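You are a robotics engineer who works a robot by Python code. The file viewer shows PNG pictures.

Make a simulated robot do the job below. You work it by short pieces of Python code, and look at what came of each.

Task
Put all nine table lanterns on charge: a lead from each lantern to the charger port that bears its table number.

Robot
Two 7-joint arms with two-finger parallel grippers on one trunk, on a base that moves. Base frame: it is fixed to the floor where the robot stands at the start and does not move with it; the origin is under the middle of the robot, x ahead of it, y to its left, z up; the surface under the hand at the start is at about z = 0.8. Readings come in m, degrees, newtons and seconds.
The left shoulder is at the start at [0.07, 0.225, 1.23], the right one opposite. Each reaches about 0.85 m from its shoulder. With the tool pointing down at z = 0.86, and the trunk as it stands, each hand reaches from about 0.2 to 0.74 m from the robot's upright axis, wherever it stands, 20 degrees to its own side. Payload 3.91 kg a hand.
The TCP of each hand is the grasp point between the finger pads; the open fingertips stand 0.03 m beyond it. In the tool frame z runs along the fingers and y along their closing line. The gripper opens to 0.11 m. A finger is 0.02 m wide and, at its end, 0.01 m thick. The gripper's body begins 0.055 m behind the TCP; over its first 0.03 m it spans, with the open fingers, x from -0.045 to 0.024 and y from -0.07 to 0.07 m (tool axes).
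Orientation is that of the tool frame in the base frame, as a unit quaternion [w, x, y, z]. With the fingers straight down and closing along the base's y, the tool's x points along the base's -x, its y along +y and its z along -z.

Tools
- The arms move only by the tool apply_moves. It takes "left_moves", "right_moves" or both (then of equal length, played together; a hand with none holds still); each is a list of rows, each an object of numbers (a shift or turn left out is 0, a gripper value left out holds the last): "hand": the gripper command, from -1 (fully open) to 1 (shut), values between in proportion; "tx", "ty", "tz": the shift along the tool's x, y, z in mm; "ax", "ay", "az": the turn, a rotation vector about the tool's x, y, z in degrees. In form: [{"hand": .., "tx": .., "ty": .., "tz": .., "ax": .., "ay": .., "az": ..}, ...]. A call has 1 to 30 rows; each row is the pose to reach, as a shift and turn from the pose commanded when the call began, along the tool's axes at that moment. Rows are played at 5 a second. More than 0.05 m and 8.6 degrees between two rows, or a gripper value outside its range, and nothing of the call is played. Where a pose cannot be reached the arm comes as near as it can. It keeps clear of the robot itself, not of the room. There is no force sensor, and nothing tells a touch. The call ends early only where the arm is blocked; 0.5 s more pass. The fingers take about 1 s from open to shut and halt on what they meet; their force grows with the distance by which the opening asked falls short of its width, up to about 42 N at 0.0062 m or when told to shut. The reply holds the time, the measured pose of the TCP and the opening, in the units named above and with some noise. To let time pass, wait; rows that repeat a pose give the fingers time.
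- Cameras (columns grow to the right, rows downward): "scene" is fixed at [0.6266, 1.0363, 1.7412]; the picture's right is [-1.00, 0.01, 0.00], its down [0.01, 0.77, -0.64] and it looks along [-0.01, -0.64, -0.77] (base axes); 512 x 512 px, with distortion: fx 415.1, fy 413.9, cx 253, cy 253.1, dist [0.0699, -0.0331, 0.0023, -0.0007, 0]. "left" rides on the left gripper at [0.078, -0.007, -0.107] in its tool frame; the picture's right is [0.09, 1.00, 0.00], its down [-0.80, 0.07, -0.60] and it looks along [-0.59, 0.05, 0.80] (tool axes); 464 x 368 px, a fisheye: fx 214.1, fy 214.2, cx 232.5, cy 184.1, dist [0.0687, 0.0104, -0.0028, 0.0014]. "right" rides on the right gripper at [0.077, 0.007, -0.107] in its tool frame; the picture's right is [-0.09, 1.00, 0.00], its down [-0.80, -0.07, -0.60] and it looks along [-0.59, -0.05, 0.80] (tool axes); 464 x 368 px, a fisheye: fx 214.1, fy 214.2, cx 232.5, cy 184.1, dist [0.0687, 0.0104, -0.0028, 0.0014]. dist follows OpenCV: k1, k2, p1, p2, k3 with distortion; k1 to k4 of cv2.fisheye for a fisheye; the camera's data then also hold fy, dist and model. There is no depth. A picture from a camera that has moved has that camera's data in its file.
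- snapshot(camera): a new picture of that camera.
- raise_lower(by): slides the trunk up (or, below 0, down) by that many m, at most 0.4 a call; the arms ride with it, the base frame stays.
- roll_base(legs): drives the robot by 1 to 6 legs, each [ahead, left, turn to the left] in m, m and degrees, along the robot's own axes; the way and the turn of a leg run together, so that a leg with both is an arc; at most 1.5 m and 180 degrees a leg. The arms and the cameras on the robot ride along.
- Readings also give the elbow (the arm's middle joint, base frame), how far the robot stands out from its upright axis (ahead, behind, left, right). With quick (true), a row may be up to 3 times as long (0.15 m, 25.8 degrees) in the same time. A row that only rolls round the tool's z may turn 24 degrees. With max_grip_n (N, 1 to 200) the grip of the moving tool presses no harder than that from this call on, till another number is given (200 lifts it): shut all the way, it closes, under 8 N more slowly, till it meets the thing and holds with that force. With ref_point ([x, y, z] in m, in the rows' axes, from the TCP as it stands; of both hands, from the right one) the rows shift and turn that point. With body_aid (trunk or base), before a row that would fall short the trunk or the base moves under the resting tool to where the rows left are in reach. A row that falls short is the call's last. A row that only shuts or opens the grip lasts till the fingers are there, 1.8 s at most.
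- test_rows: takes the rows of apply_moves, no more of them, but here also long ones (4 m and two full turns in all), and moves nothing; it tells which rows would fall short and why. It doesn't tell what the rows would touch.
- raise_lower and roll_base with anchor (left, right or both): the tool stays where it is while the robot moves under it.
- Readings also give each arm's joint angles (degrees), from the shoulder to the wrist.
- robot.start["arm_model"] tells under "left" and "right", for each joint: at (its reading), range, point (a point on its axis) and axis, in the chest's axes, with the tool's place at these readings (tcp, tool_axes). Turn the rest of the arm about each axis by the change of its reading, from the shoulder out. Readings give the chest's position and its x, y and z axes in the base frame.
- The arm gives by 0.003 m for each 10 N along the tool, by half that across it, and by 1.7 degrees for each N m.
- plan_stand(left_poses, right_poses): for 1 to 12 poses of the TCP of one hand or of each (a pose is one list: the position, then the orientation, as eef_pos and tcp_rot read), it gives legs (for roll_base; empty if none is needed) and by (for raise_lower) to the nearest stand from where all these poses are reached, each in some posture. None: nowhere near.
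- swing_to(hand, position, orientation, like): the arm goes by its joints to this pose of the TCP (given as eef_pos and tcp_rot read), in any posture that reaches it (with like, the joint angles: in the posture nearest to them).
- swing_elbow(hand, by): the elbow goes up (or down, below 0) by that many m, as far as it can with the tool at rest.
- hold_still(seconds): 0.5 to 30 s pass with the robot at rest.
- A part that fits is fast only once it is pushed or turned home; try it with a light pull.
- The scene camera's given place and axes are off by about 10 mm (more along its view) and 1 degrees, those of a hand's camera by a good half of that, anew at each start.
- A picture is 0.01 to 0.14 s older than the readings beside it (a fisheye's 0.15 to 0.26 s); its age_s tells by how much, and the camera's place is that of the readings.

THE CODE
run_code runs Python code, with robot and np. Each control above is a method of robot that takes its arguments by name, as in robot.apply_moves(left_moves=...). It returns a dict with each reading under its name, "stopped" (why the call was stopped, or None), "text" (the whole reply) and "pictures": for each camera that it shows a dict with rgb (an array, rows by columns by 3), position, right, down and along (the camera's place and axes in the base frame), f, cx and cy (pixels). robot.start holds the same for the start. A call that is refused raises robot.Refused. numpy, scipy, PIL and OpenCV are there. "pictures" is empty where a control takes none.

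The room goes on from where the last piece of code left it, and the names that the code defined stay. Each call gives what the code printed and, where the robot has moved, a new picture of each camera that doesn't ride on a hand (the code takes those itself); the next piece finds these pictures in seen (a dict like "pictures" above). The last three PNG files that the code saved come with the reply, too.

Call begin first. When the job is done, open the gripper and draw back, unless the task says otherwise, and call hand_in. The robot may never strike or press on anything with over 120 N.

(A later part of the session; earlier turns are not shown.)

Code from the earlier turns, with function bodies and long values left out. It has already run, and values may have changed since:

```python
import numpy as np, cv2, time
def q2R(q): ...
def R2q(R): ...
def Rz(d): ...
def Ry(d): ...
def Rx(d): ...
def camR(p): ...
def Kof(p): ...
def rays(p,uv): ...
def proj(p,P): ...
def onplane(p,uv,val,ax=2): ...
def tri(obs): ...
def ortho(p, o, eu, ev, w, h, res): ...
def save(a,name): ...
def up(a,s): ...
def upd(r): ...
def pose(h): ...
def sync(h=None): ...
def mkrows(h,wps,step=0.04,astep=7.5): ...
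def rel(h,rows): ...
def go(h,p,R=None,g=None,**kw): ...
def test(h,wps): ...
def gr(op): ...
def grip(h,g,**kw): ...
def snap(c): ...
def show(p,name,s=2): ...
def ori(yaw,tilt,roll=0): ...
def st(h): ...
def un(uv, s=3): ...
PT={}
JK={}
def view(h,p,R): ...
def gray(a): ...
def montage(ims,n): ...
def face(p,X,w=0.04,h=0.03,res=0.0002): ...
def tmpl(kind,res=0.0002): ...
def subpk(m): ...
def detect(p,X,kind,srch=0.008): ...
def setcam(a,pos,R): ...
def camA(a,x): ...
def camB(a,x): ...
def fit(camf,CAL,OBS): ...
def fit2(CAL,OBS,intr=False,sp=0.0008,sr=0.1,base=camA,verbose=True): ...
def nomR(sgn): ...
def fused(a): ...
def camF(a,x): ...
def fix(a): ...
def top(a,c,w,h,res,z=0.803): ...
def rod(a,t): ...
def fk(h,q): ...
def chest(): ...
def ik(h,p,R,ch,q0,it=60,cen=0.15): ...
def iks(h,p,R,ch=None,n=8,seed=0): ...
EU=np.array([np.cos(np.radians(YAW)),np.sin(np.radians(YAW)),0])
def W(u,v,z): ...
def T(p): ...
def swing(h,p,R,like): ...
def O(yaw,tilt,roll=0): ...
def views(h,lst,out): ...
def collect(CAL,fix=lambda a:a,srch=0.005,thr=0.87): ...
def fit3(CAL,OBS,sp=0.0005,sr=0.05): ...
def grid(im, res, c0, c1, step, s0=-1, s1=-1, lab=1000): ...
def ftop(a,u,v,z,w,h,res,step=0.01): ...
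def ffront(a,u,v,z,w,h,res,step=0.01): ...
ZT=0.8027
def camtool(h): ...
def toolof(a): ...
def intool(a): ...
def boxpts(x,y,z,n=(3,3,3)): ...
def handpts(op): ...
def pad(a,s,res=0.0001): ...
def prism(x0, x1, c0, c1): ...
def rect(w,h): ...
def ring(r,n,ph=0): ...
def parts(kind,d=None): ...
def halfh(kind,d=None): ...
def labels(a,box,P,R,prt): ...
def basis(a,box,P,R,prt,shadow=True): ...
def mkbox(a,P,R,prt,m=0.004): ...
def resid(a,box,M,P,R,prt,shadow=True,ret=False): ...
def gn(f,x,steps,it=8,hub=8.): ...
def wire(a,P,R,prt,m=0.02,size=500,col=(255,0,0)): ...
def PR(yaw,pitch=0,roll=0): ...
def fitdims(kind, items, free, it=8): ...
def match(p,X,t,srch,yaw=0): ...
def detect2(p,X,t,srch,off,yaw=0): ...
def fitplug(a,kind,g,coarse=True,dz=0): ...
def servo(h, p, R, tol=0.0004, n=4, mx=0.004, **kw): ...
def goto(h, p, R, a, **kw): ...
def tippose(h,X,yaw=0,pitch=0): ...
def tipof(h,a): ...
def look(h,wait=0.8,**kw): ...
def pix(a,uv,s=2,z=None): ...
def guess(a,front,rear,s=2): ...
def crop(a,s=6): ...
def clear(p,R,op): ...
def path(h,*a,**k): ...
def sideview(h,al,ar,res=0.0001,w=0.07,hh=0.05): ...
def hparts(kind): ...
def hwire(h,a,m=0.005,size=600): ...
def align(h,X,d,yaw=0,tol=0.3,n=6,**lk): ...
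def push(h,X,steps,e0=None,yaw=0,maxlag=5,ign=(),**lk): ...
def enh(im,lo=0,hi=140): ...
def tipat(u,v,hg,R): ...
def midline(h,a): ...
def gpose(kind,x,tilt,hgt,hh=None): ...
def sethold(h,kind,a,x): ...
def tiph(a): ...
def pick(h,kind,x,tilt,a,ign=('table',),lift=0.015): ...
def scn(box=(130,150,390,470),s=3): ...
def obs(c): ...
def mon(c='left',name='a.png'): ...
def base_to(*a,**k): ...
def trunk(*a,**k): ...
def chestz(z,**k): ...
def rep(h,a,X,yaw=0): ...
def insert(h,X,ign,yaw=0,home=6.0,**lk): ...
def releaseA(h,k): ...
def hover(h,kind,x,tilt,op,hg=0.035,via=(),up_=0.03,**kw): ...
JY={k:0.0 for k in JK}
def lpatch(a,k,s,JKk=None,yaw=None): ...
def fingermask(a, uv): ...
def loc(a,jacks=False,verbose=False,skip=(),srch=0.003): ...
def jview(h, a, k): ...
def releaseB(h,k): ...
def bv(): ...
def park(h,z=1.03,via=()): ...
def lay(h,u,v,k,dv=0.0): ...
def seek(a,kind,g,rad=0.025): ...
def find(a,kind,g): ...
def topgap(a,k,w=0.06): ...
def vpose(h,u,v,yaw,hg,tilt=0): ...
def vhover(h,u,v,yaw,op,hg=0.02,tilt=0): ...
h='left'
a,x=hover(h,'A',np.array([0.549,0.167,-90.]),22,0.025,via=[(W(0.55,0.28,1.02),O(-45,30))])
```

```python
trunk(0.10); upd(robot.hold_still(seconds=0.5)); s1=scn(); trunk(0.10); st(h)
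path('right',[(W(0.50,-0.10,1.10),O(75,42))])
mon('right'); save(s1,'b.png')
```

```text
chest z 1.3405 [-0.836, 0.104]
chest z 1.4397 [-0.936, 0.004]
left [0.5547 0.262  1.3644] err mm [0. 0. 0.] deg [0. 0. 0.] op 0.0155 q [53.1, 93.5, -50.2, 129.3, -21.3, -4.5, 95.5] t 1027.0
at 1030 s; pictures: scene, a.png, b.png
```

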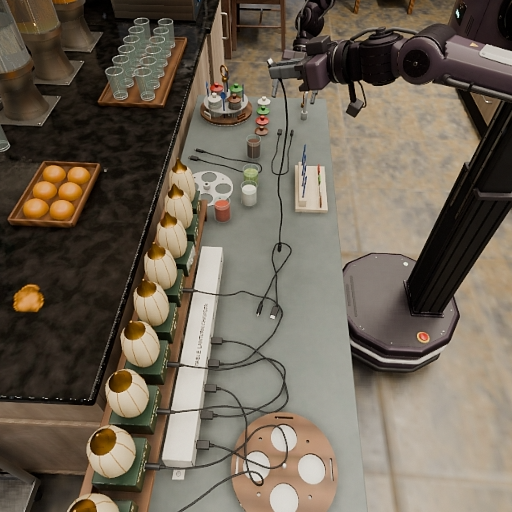

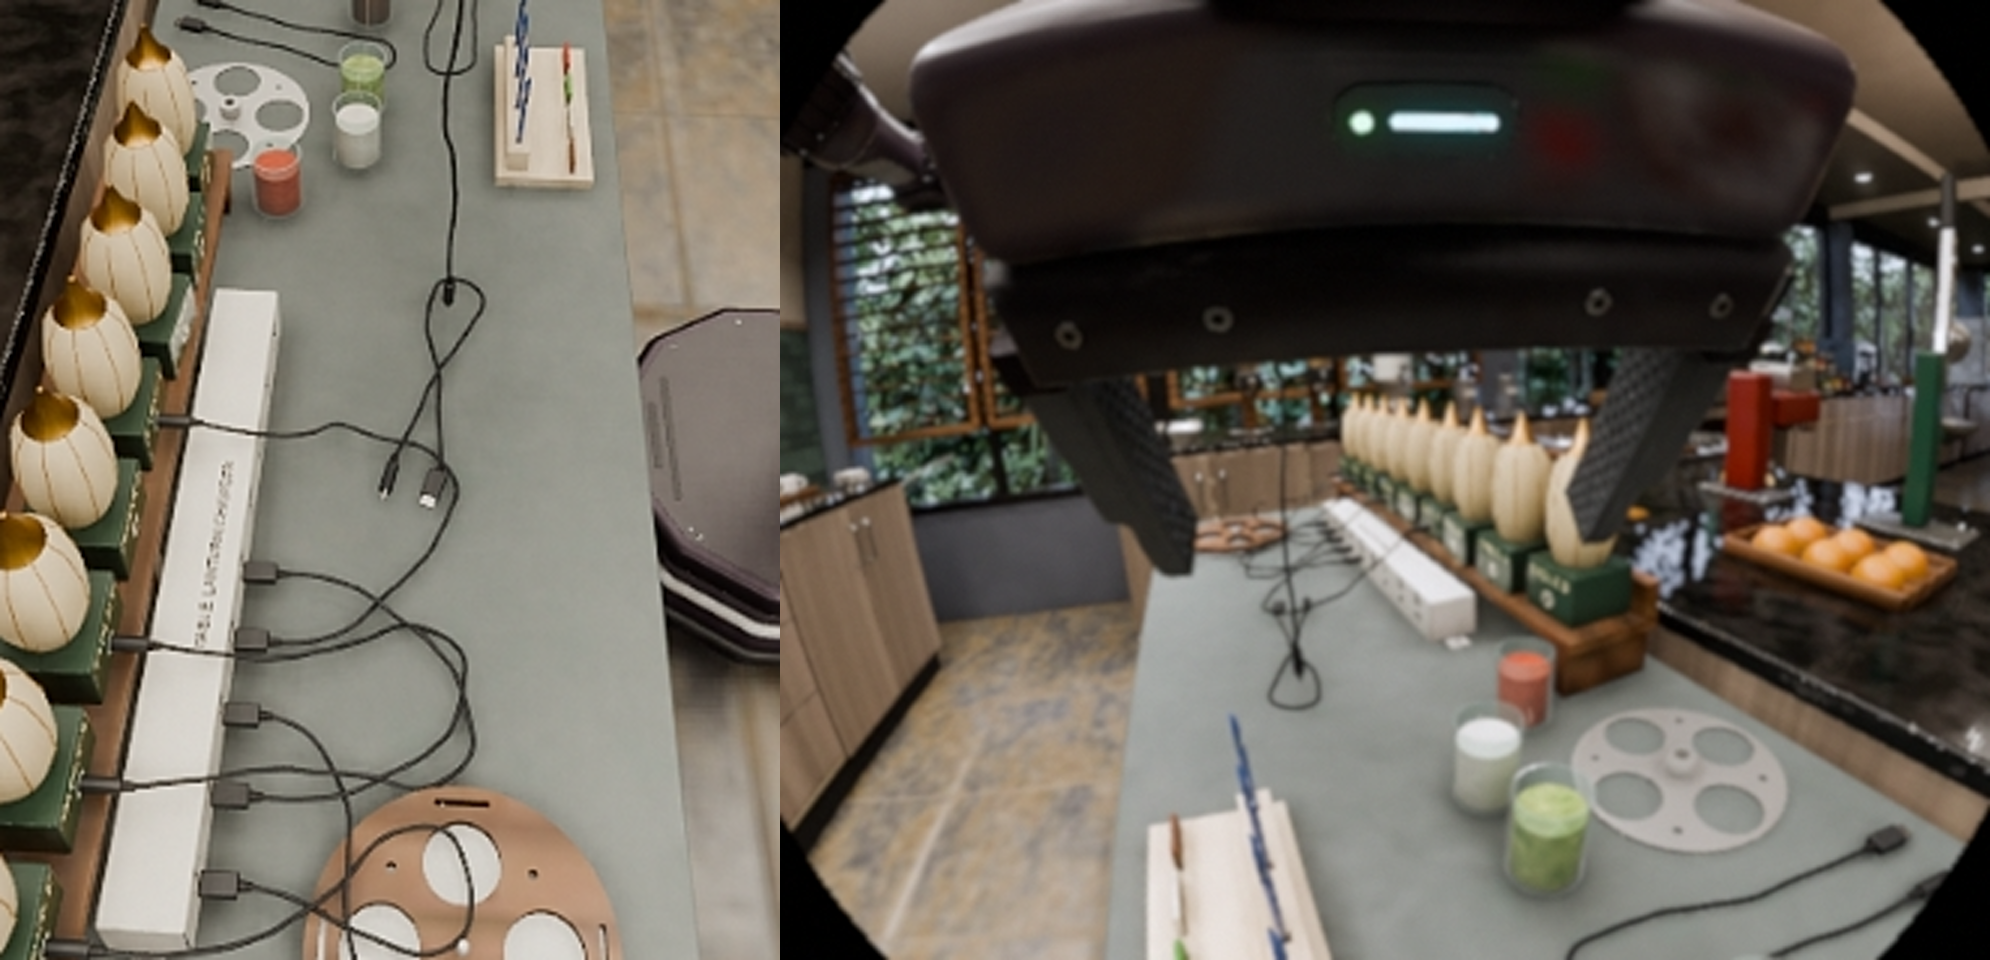

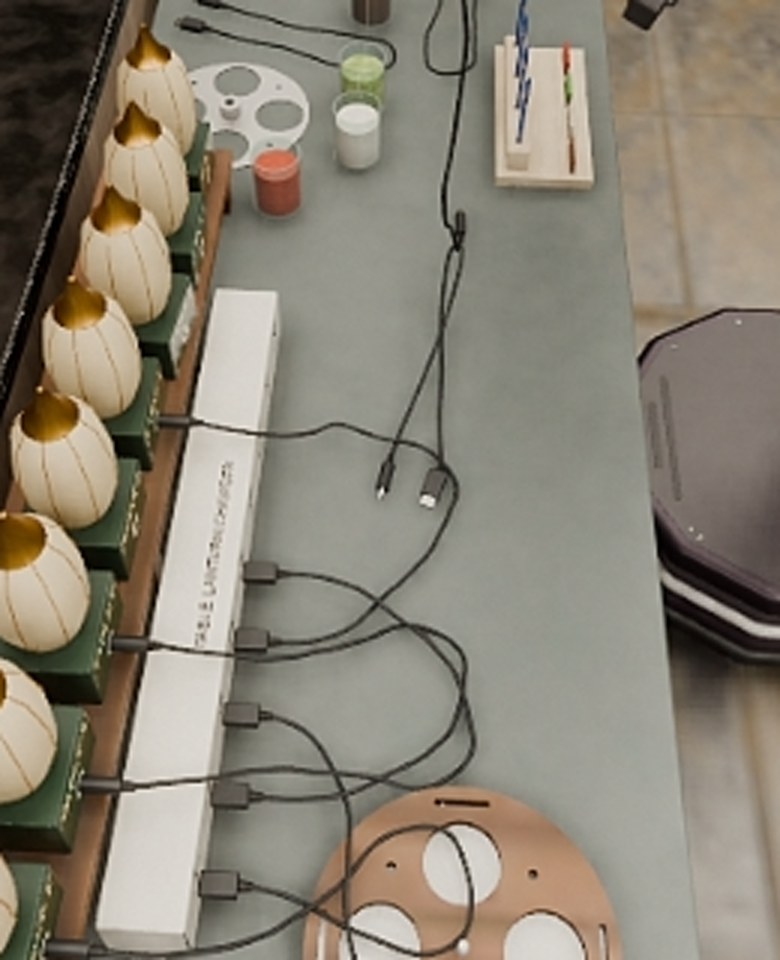

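```python
path(h,[tippose(h,W(0.60,0.26,1.43),-30,50)],step=0.012)
park('right',1.32,via=[(W(0.50,-0.2,1.22),O(40,42))])
base_to(-0.02,0.17)
path(h,[tippose(h,W(0.65,0.23,1.43),-30,50),tippose(h,W(0.65,0.23,1.40),-30,50)],step=0.01); upd(robot.hold_still(seconds=2.5))
path(h,[tippose(h,W(0.65,0.23,1.362),-30,50),tippose(h,W(0.60,0.26,1.33),-30,48),tippose(h,W(0.57,0.29,1.26),-25,40),tippose(h,W(0.54,0.34,1.17),-15,28)],step=0.012)
chestz(1.33); st(h); s1=scn()
path(h,[tippose(h,W(0.55,0.41,1.06),-5,15)],step=0.012); chestz(1.23)
path(h,[tippose(h,W(0.62,0.42,0.90),0,5)],step=0.012); st(h)
a=look(h); save(np.hstack([s1,scn()]),'a.png'); save(up(a['rgb'][::-1,::-1],2),'b.png')
```

```text
base [-0.0173  0.1691] 0.05
chest z 1.3305 [-0.825, 0.115]
left [0.5218 0.3148 1.0616] err mm [0. 0. 0.] deg [0. 0. 0.] op 0.0155 q [44.8, 67.6, -61.7, 125.2, -33.1, -42.5, 97.5] t 1057.8
chest z 1.2286 [-0.724, 0.216]
left [0.6124 0.376  0.9224] err mm [-0.6 -1.3 -0.5] deg [ 0.04 -0.06 -0.07] op 0.0155 q [59.5, 48.0, -59.0, 90.1, -71.5, -34.4, 115.9] t 1064.9
at 1066 s; pictures: scene, a.png, b.png
```

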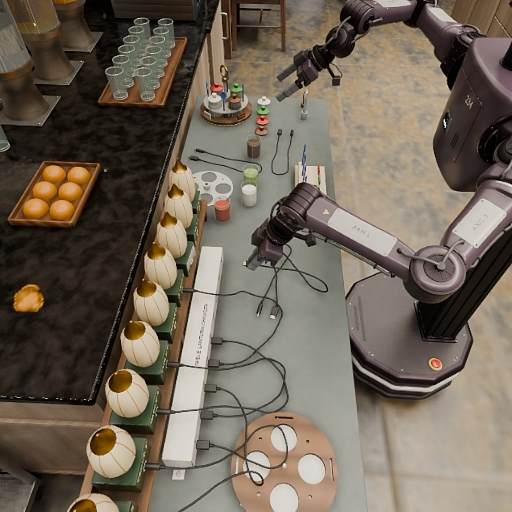

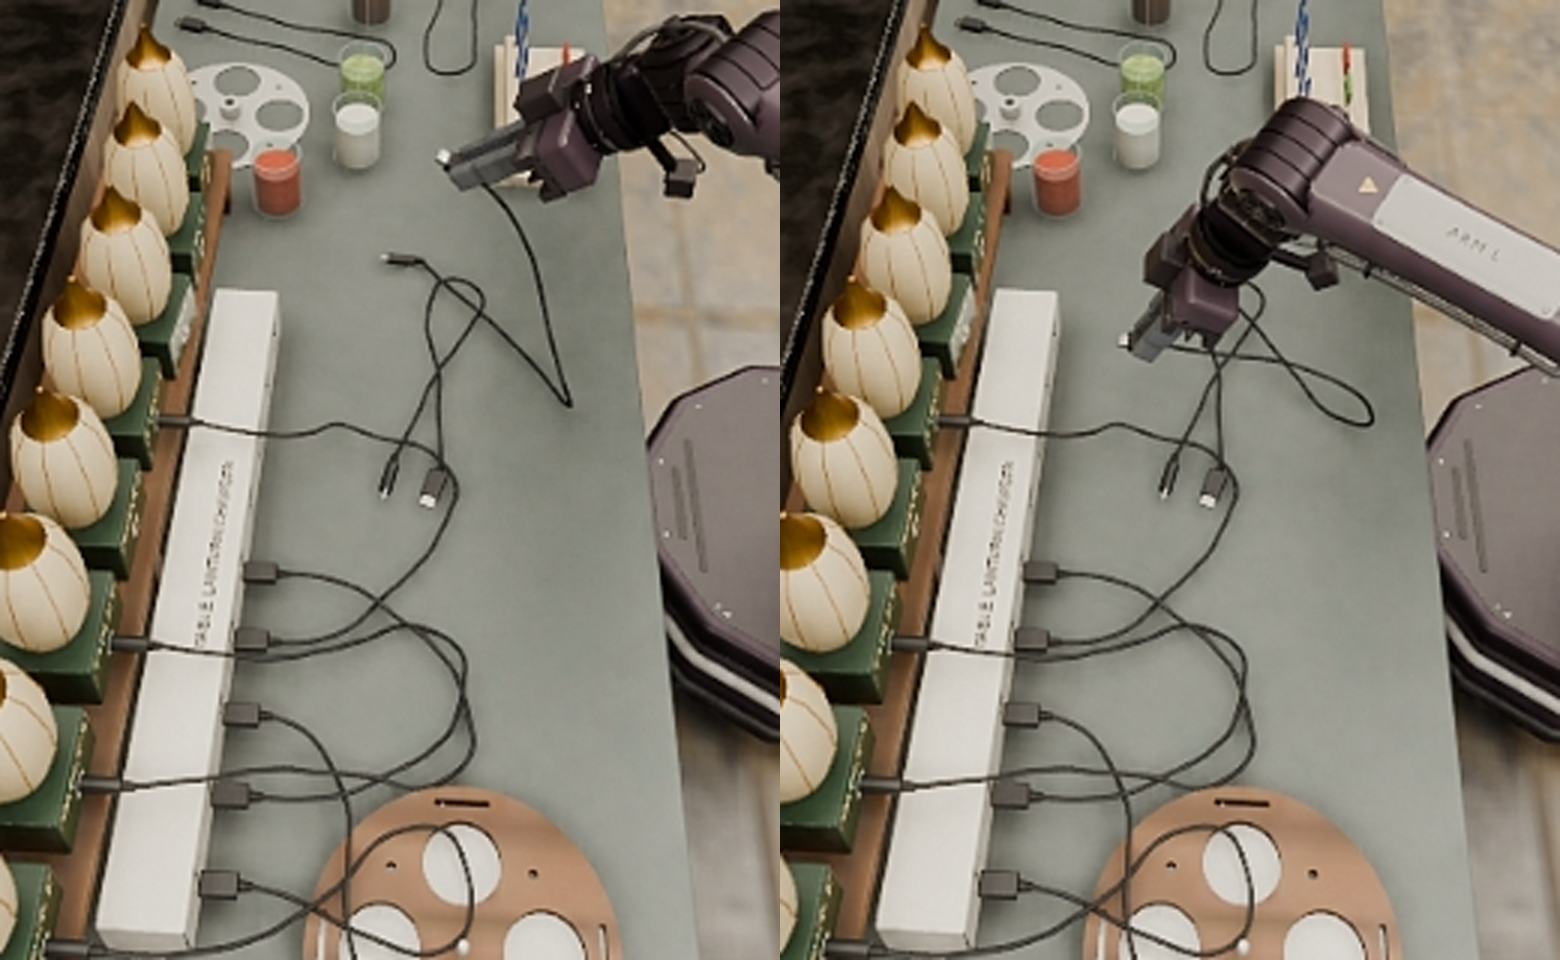

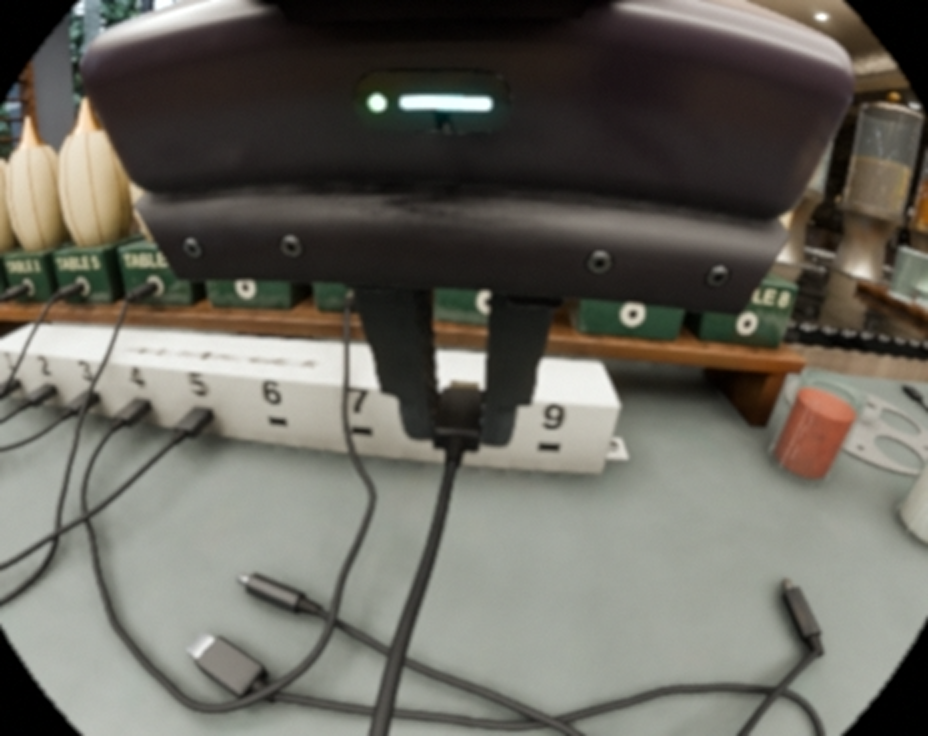

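```python
k=8; v=T(PT[k])[1]
path(h,[tippose(h,W(0.668,v,0.87)),tippose(h,PT[k]-EU*0.014)],step=0.012)
a=look(h,verbose=True); rep(h,a,PT[k]); st(h)
save(np.hstack([hwire(h,a,0.01,736),up(a['rgb'][::-1,::-1],2)]),'b.png')
if a['n']>=3:
    ok=insert(h,PT[k],('charger',),home=5)
    if ok: releaseA(h,k)
```

```text
loc {'d5': 0.04, 'p6': 0.17, 'd6': 0.06, 'p7': 0.12, 'p9': 0.03, 'd9': 0.14} [ 0.04 -0.79  0.25]
tip [-13.88  -1.62  -0.56] rot [-0.3  0.  -0.1] op 0.0155 n 6
left [0.6677 0.381  0.8478] err mm [ 0.2 -0.1 -0.8] deg [-0.37 -0.   -0.11] op 0.0155 q [60.7, 35.8, -63.0, 63.0, -62.5, -30.2, 99.6] t 1070.1
tip [-13.85  -1.66  -0.48] rot [-0.3  0.  -0.1] op 0.0155 n 6
tip [-4.36  0.08  0.65] rot [-0.3 -0.  -0.1] op 0.0155 n 6
tip [-4.27  0.55 -0.28] rot [-0.4  0.  -0.1] op 0.0155 n 6
tip [-3.98  0.12 -0.11] rot [-0.4 -0.  -0.2] op 0.0155 n 6
tip [-0.84 -1.24 -0.05] rot [-0.4  0.1 -0.1] op 0.0155 n 6    lag -0.14
tip [ 0.46 -0.64 -0.13] rot [-0.3  0.2 -0.1] op 0.0155 n 6    lag 1.06
tip [ 2.06 -0.01 -0.03] rot [-0.4  0.4 -0.3] op 0.0155 n 6    lag 1.96
tip [ 2.94  0.04 -0.07] rot [-0.2  0.6 -0.2] op 0.0155 n 6    lag 3.58
tip [ 3.83  0.06 -0.12] rot [-0.2  0.7 -0.2] op 0.0155 n 6    lag 4.29
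tip [ 7.07  0.1  -0.12] rot [-0.2  0.5 -0.2] op 0.0155 n 6    lag 2.65
tip [ 7.74  0.13 -0.1 ] rot [-0.2  0.5 -0.2] op 0.0155 n 6    lag 3.58
tip [ 7.74  0.14 -0.13] rot [-0.2  0.8 -0.3] op 0.0155 n 5    lag 5.18
tip [ 7.83  0.11 -0.18] rot [-0.2  1.1 -0.2] op 0.0155 n 5    lag 6.69
tip [ 7.82  0.11 -0.05] rot [-0.3  0.2 -0. ] op 0.0155 n 6    lag 0.31
tip [ 7.73  0.14 -0.  ] rot [-0.4 -0.1 -0.2] op 0.0155 n 6    lag -1.2
tip [ 7.72  0.15 -0.01] rot [-0.4  0.  -0.2] op 0.0155 n 6    lag 0.61
home depth 7.83 gave on pull 0.1 now [ 7.72  0.15 -0.01]
at 1092 s; pictures: scene, b.png, a.png, c.png
```

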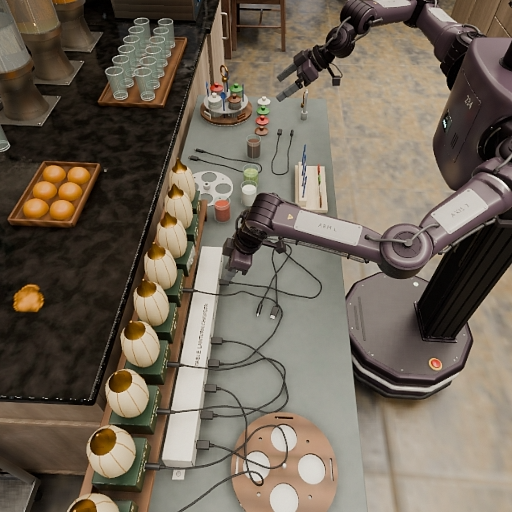

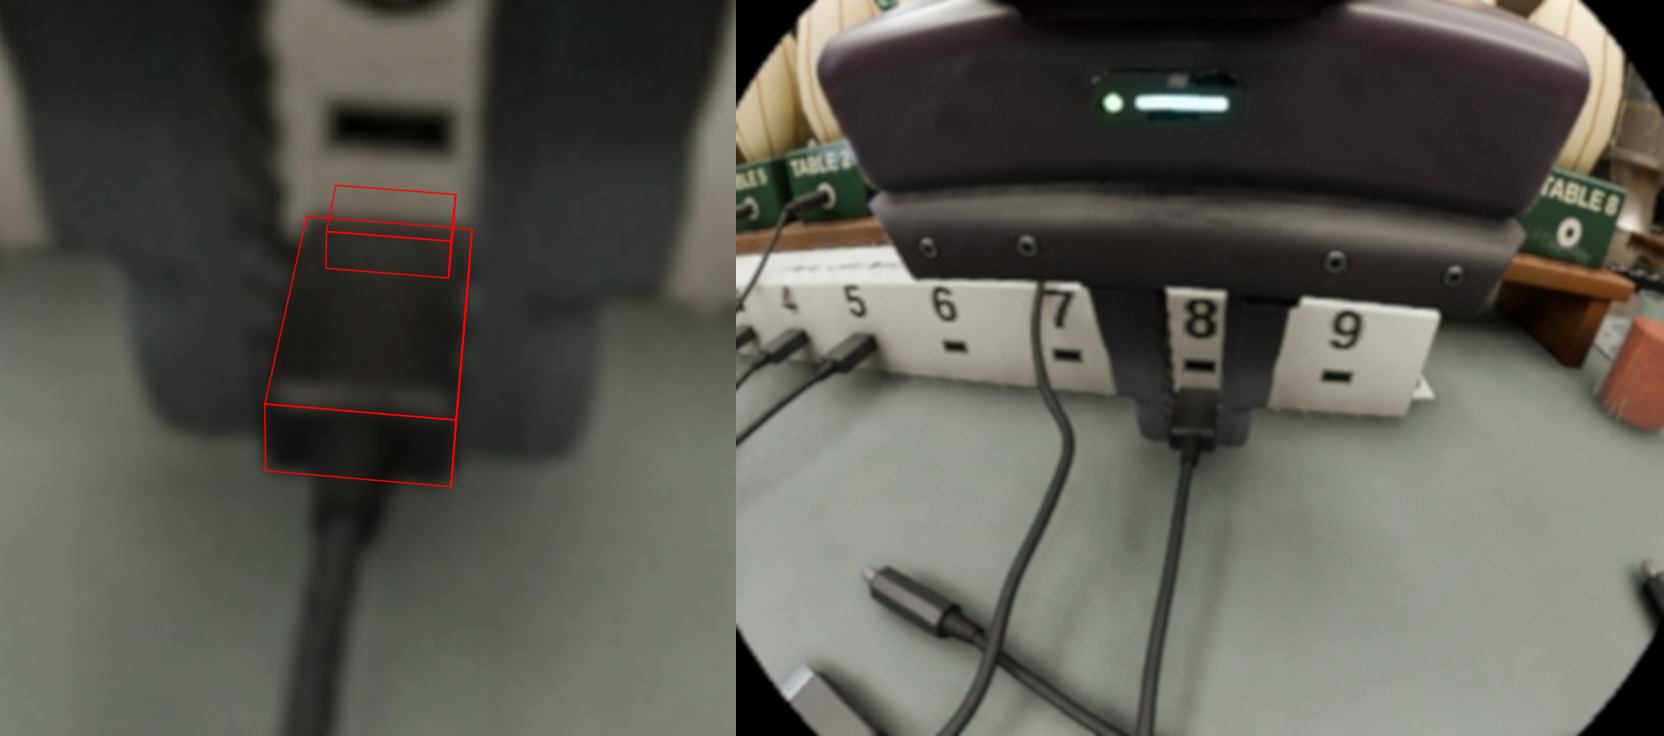

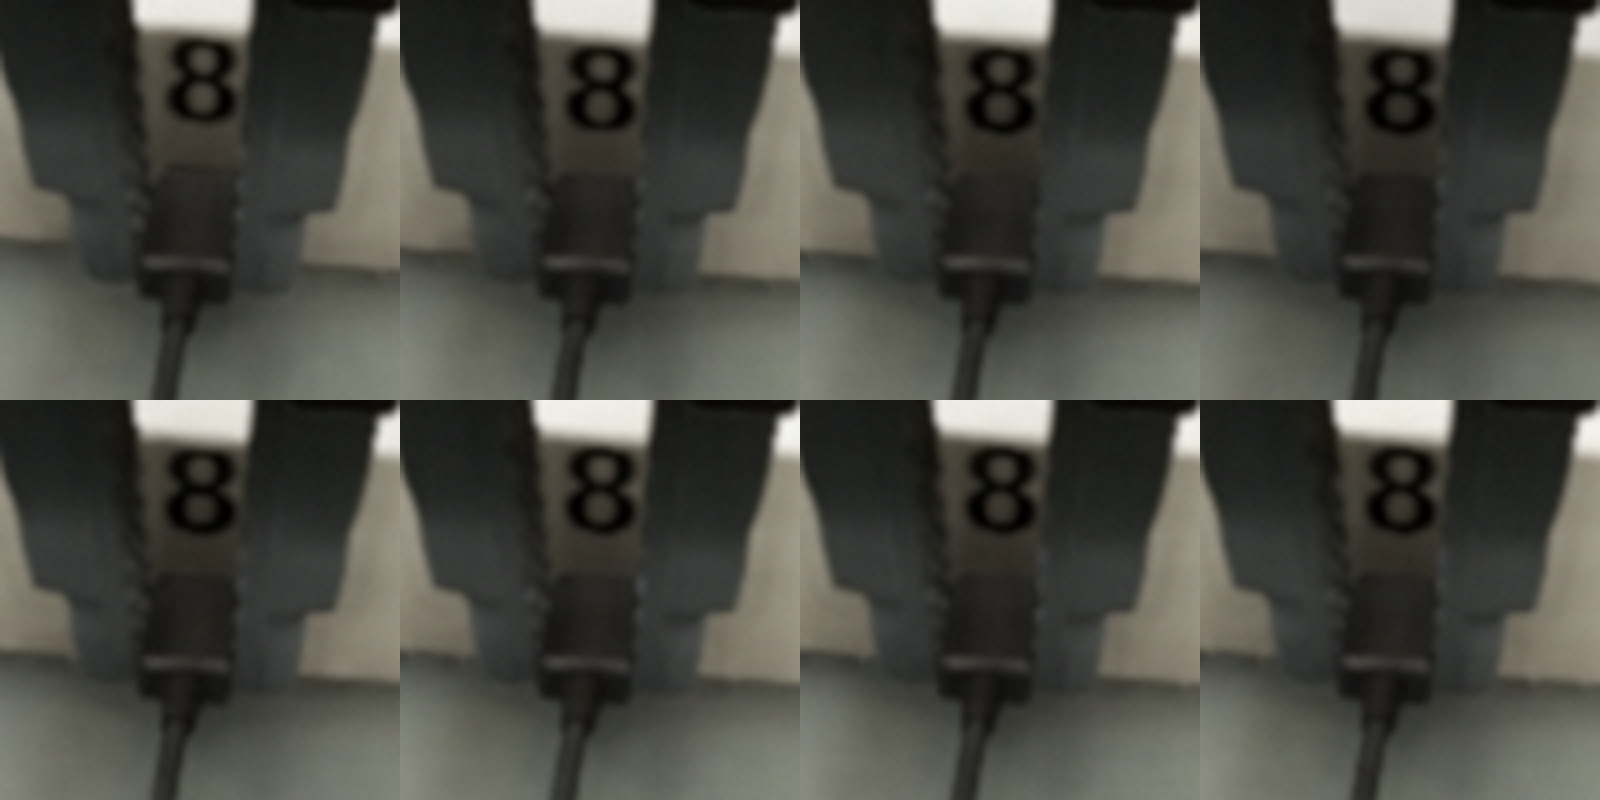

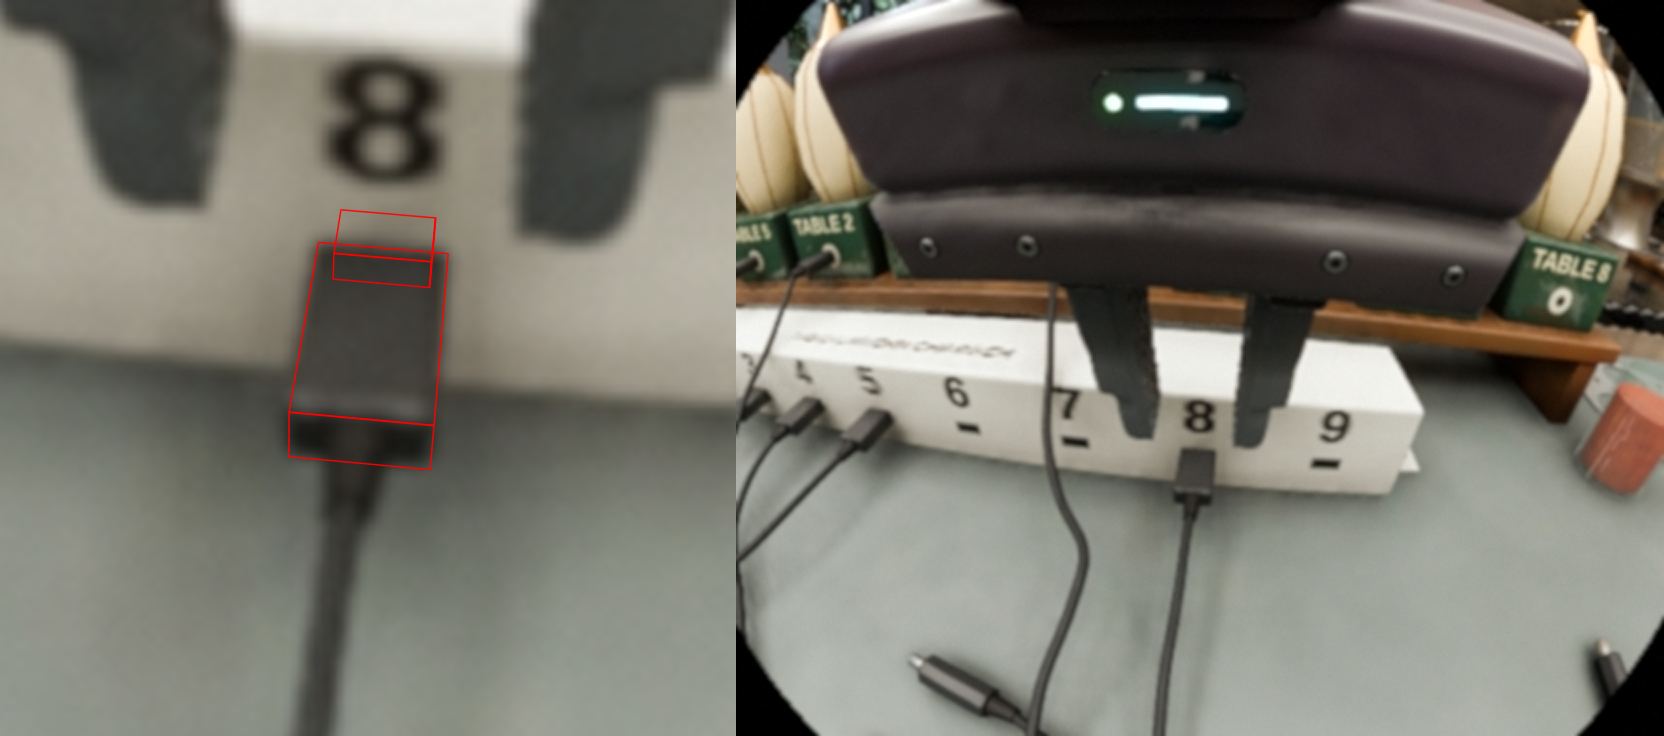

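```python
path(h,[(W(0.60,0.40,0.96),O(0,25))]); base_to(0,0.05)
path(h,[(W(0.60,0.235,0.93),O(-5,28))]); a=look(h,verbose=True); st(h)
save(np.hstack([ftop(a,0.60,0.24,ZT+0.004,0.2,0.2,0.2/736),up(a['rgb'][::-1,::-1],2)]),'b.png')
```

```text
base [-0.0041  0.0591] -0.15
loc {'p7': 0.07, 'p9': 0.03, 'd9': 0.08} [ 0.47  0.35 -0.1 ]
left [0.6157 0.1922 0.9303] err mm [0.6 0.2 0.3] deg [ 0.12 -0.22 -0.02] op 0.0267 q [66.0, 42.4, -68.1, 91.2, -70.2, -34.4, 120.1] t 1097.7
at 1098 s; pictures: scene, b.png
```

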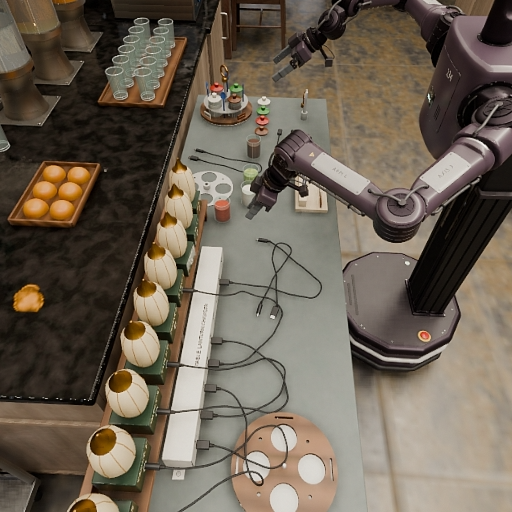

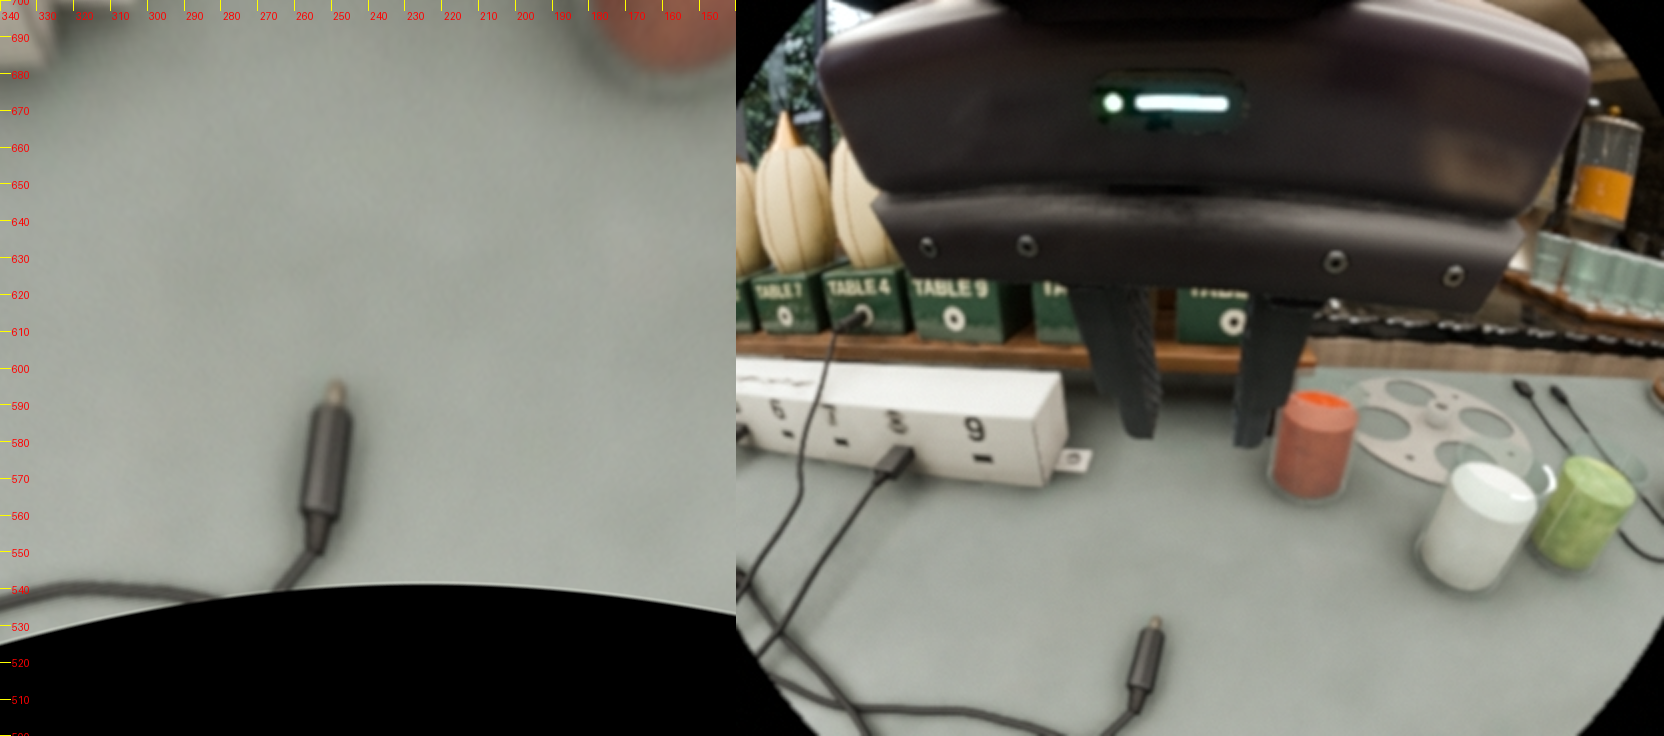

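```python
a,x=hover(h,'B',np.array([0.588,0.2495,-7.]),28,0.026)
pick(h,'B',x,28,a)
```

```text
left [0.579  0.2121 0.8663] err mm [ 2.4 -0.3 -0.3] deg [-0.16  0.11  0.36] op 0.0267 q [56.9, 49.2, -70.4, 97.2, -58.1, -35.9, 113.2] t 1099.3
seek [0.5901 0.2493 5.    ] 0.66 fit [ 0.5856  0.2498 -7.7459] 4.3
x [ 0.5856  0.2498 -7.7459] x1 [ 0.5838  0.2498 -8.4513] 6.780212237307169
tip height -0.49 n 1
x0 [ 0.5836  0.2493 -9.6224] 9.08786332598325
op 0.0099
held [-14.9176   0.35    34.7235] tilt 27.933607841210446
op 0.0099
at 1107 s; pictures: scene, b.png, a.png
```

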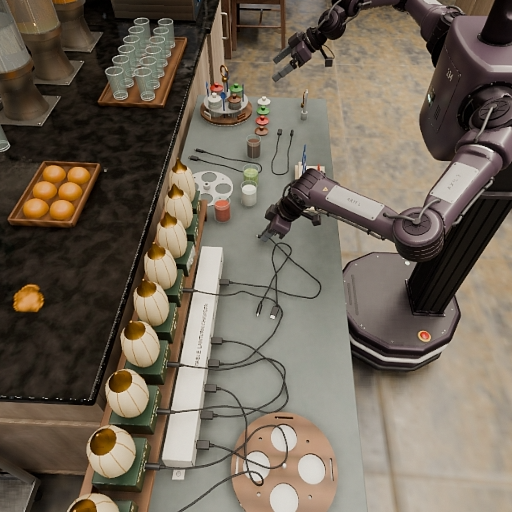

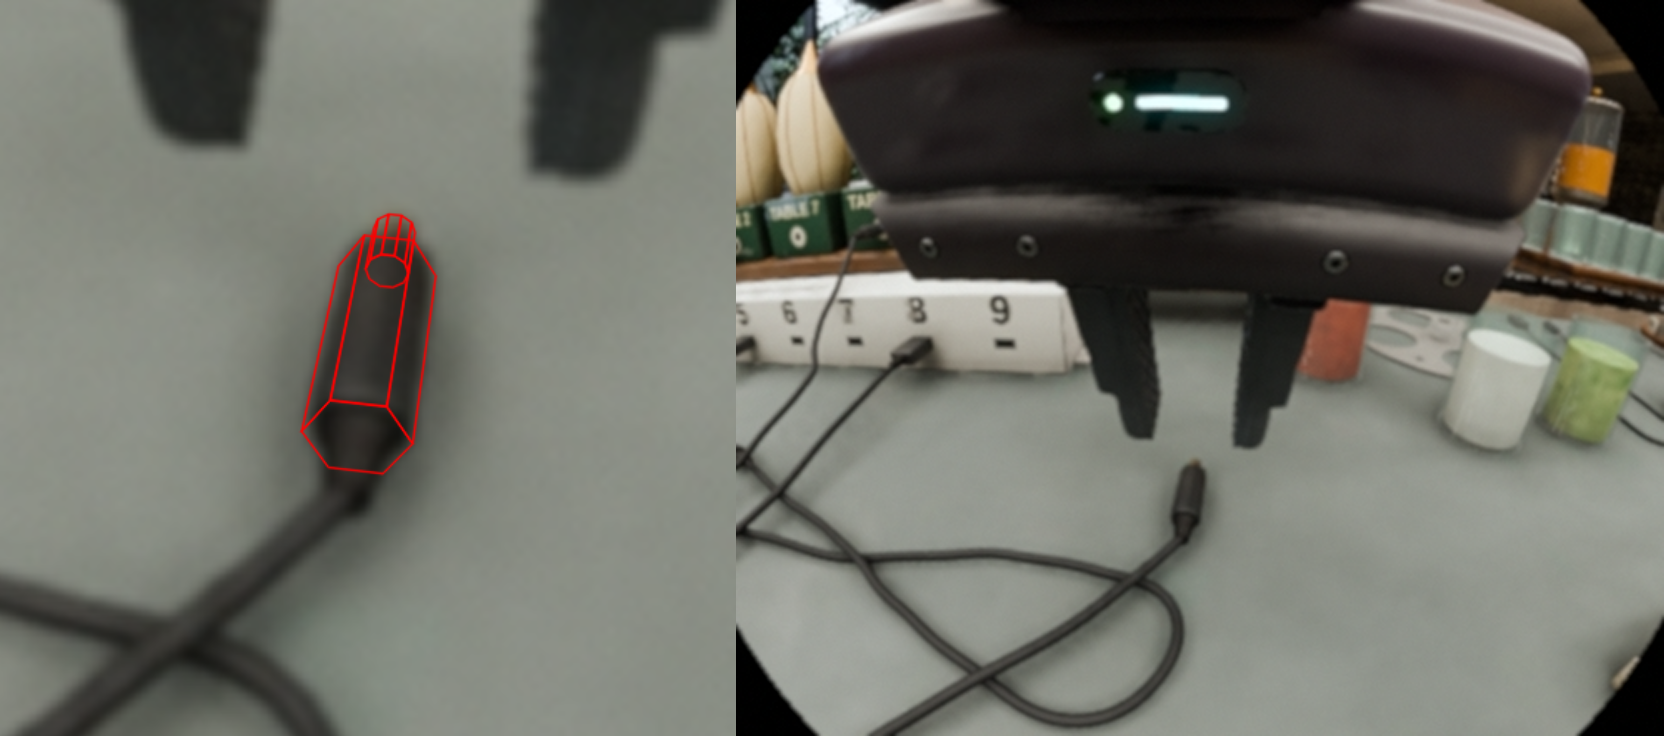

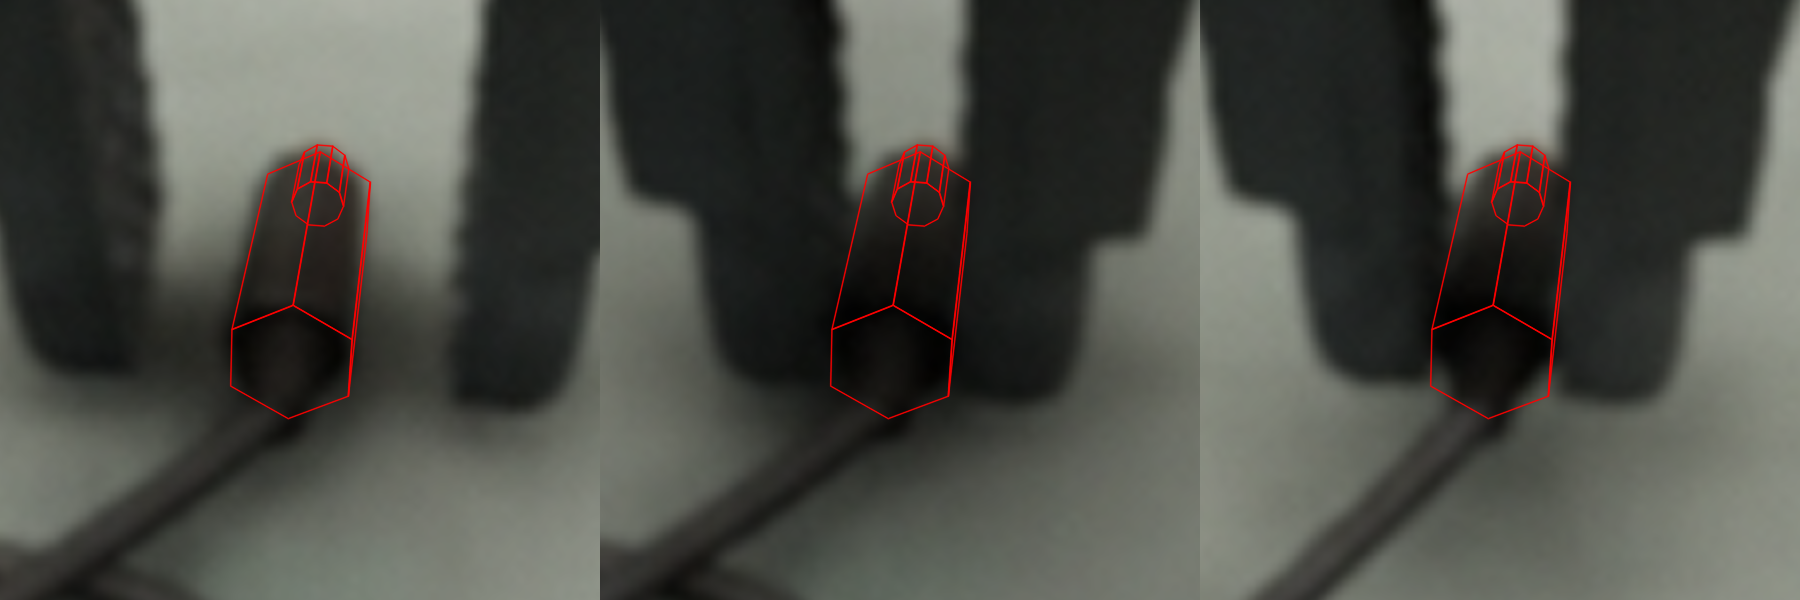

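```python
k=8
path(h,[tippose(h,W(0.61,0.24,0.93),-5,0),tippose(h,W(0.70,0.2073,0.915),0,0),tippose(h,JK[k]-EU*0.025)],step=0.012); st(h)
a=look(h,jacks=(6,9),verbose=True); rep(h,a,JK[k]); jview(h,a,k); save(scn(),'a.png')
```

```text
left [0.7188 0.1547 0.9142] err mm [ 2.3 -2.1 -0.3] deg [ 0.09 -0.34 -0.18] op 0.0099 q [71.6, 22.7, -70.5, 57.0, -61.6, -33.1, 108.1] t 1112.2
loc {'t9l': 0.32, 't9r': 0.73, 'j6': 0.13, 't6l': 0.11, 't6r': 0.18} [ 0.09  0.19 -0.59]
tip [-22.18  -1.79  -0.63] rot [ 0.1 -0.4  0.1] op 0.0099 n 5
at 1113 s; pictures: scene, b.png, a.png
```

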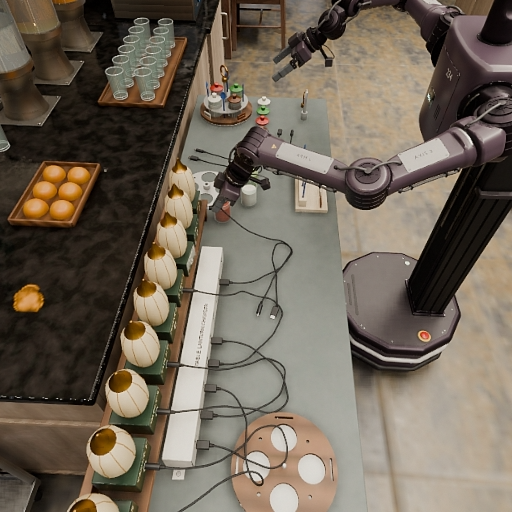

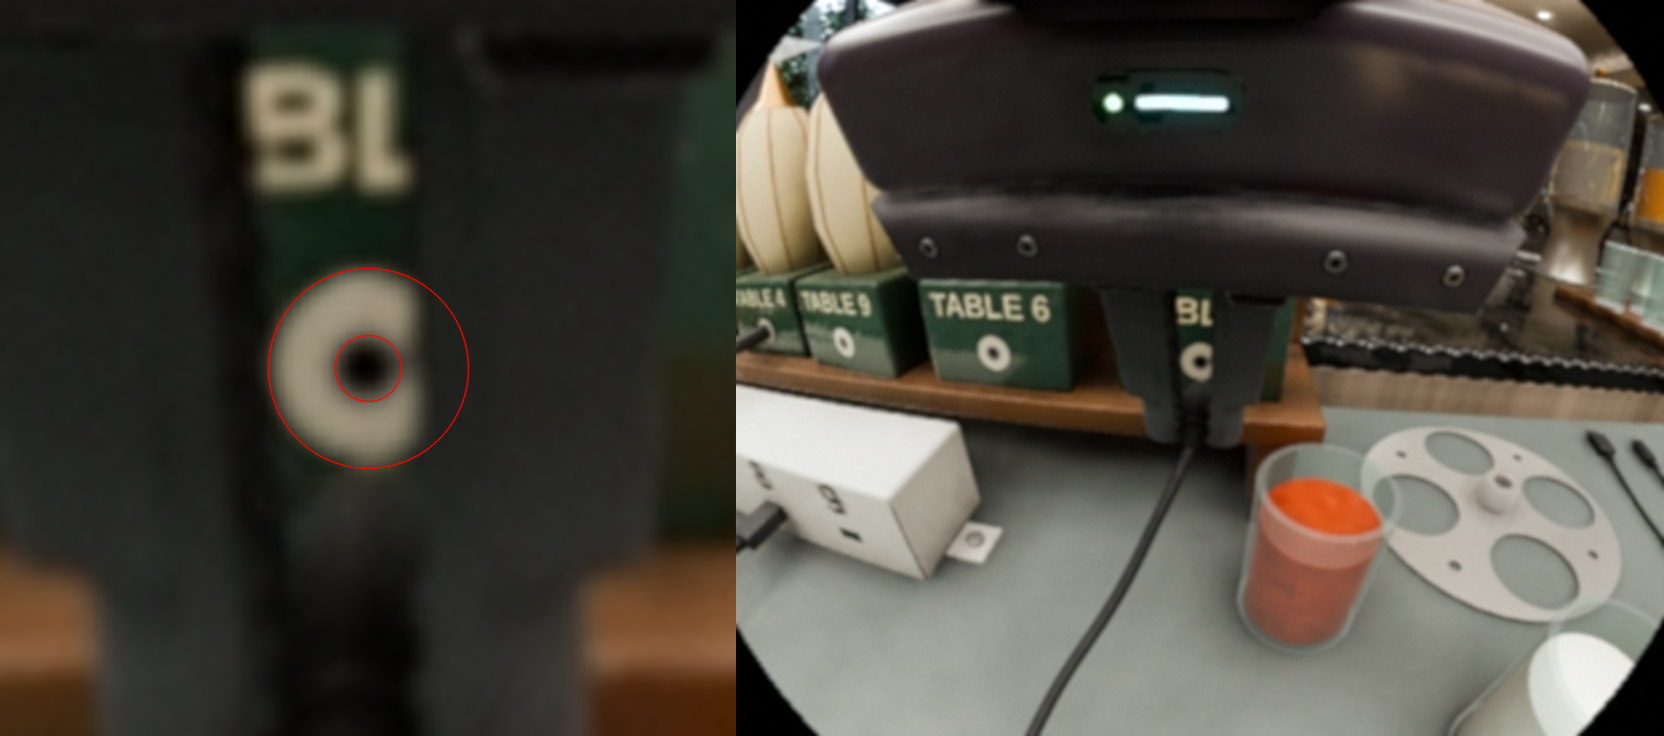

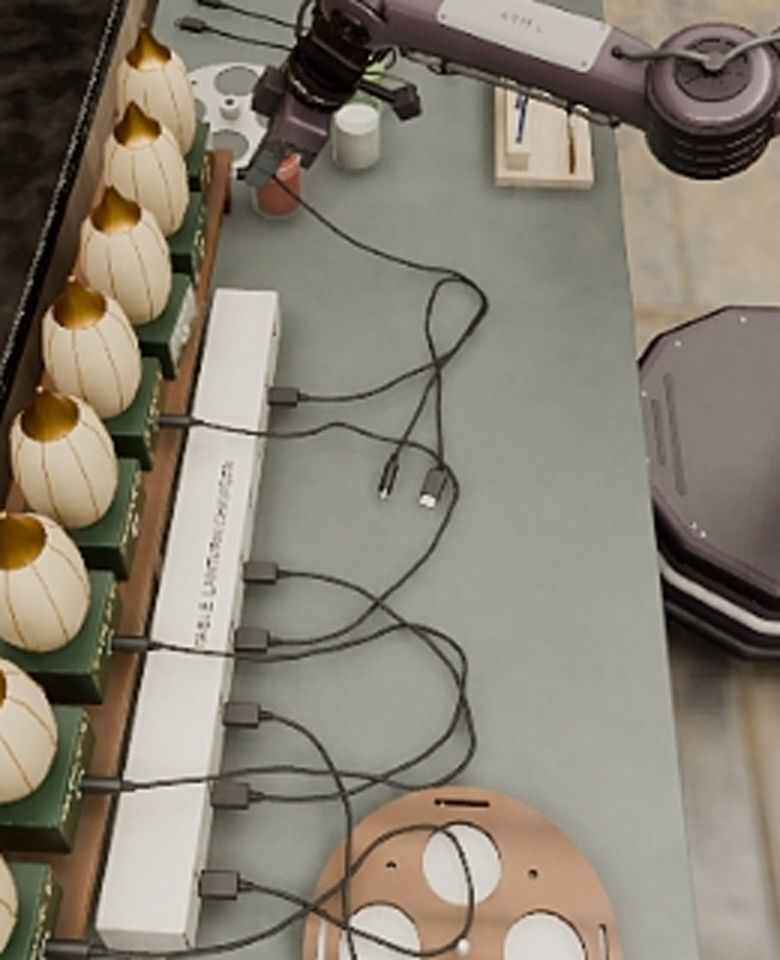

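```python
ok=insert(h,JK[k],('base%d'%k,'globe%d'%k),yaw=JY[k],home=5,jacks=(6,9))
if ok: releaseB(h,k)
save(scn(),'a.png')
```

```text
tip [-22.17  -1.79  -0.6 ] rot [ 0.1 -0.4  0.1] op 0.0099 n 5
tip [-4.88 -0.08  1.56] rot [ 0.1 -0.2  0.1] op 0.0099 n 5
tip [-4.69  0.33  0.39] rot [ 0.1 -0.1  0.1] op 0.0099 n 5
tip [-2.27 -0.    0.58] rot [ 0.1 -0.   0. ] op 0.0099 n 4    lag 0.58
tip [-0.62  0.29  0.46] rot [0.1 0.1 0. ] op 0.0099 n 4    lag 1.42
tip [0.64 0.34 0.4 ] rot [ 0.1  0.3 -0.1] op 0.0099 n 4    lag 2.66
tip [3.71 0.02 0.63] rot [0.1 0.2 0. ] op 0.0099 n 4    lag 2.1
tip [5.44 0.2  0.48] rot [0.1 0.2 0.1] op 0.0099 n 4    lag 1.96
tip [5.81 0.09 0.47] rot [ 0.1  0.2 -0.1] op 0.0099 n 4    lag 3.19
tip [6.44 0.14 0.39] rot [0.2 0.5 0. ] op 0.0099 n 4    lag 4.16
tip [ 6.06 -0.06  0.38] rot [ 0.3  0.7 -0.2] op 0.0099 n 4    lag 6.15
tip [6.21 0.04 0.4 ] rot [ 0.2  0.9 -0.2] op 0.0099 n 4    lag 7.6
tip [6.47 0.14 0.3 ] rot [ 0.1 -0.1  0.1] op 0.0099 n 4    lag 0.04
tip [ 6.03 -0.1   0.63] rot [ 0.  -0.3  0.1] op 0.0099 n 4    lag -1.12
tip [ 6.03 -0.09  0.62] rot [ 0.  -0.2  0. ] op 0.0099 n 4    lag 0.68
home depth 6.21 gave on pull 0.18 now [ 6.03 -0.09  0.62]
loc {'j9': 0.14, 'j6': 0.19, 't6l': 0.14, 't8l': 0.03, 't8r': 0.13} [-0.13 -0.15  0.15]
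at 1137 s; pictures: scene, c.png, a.png
```

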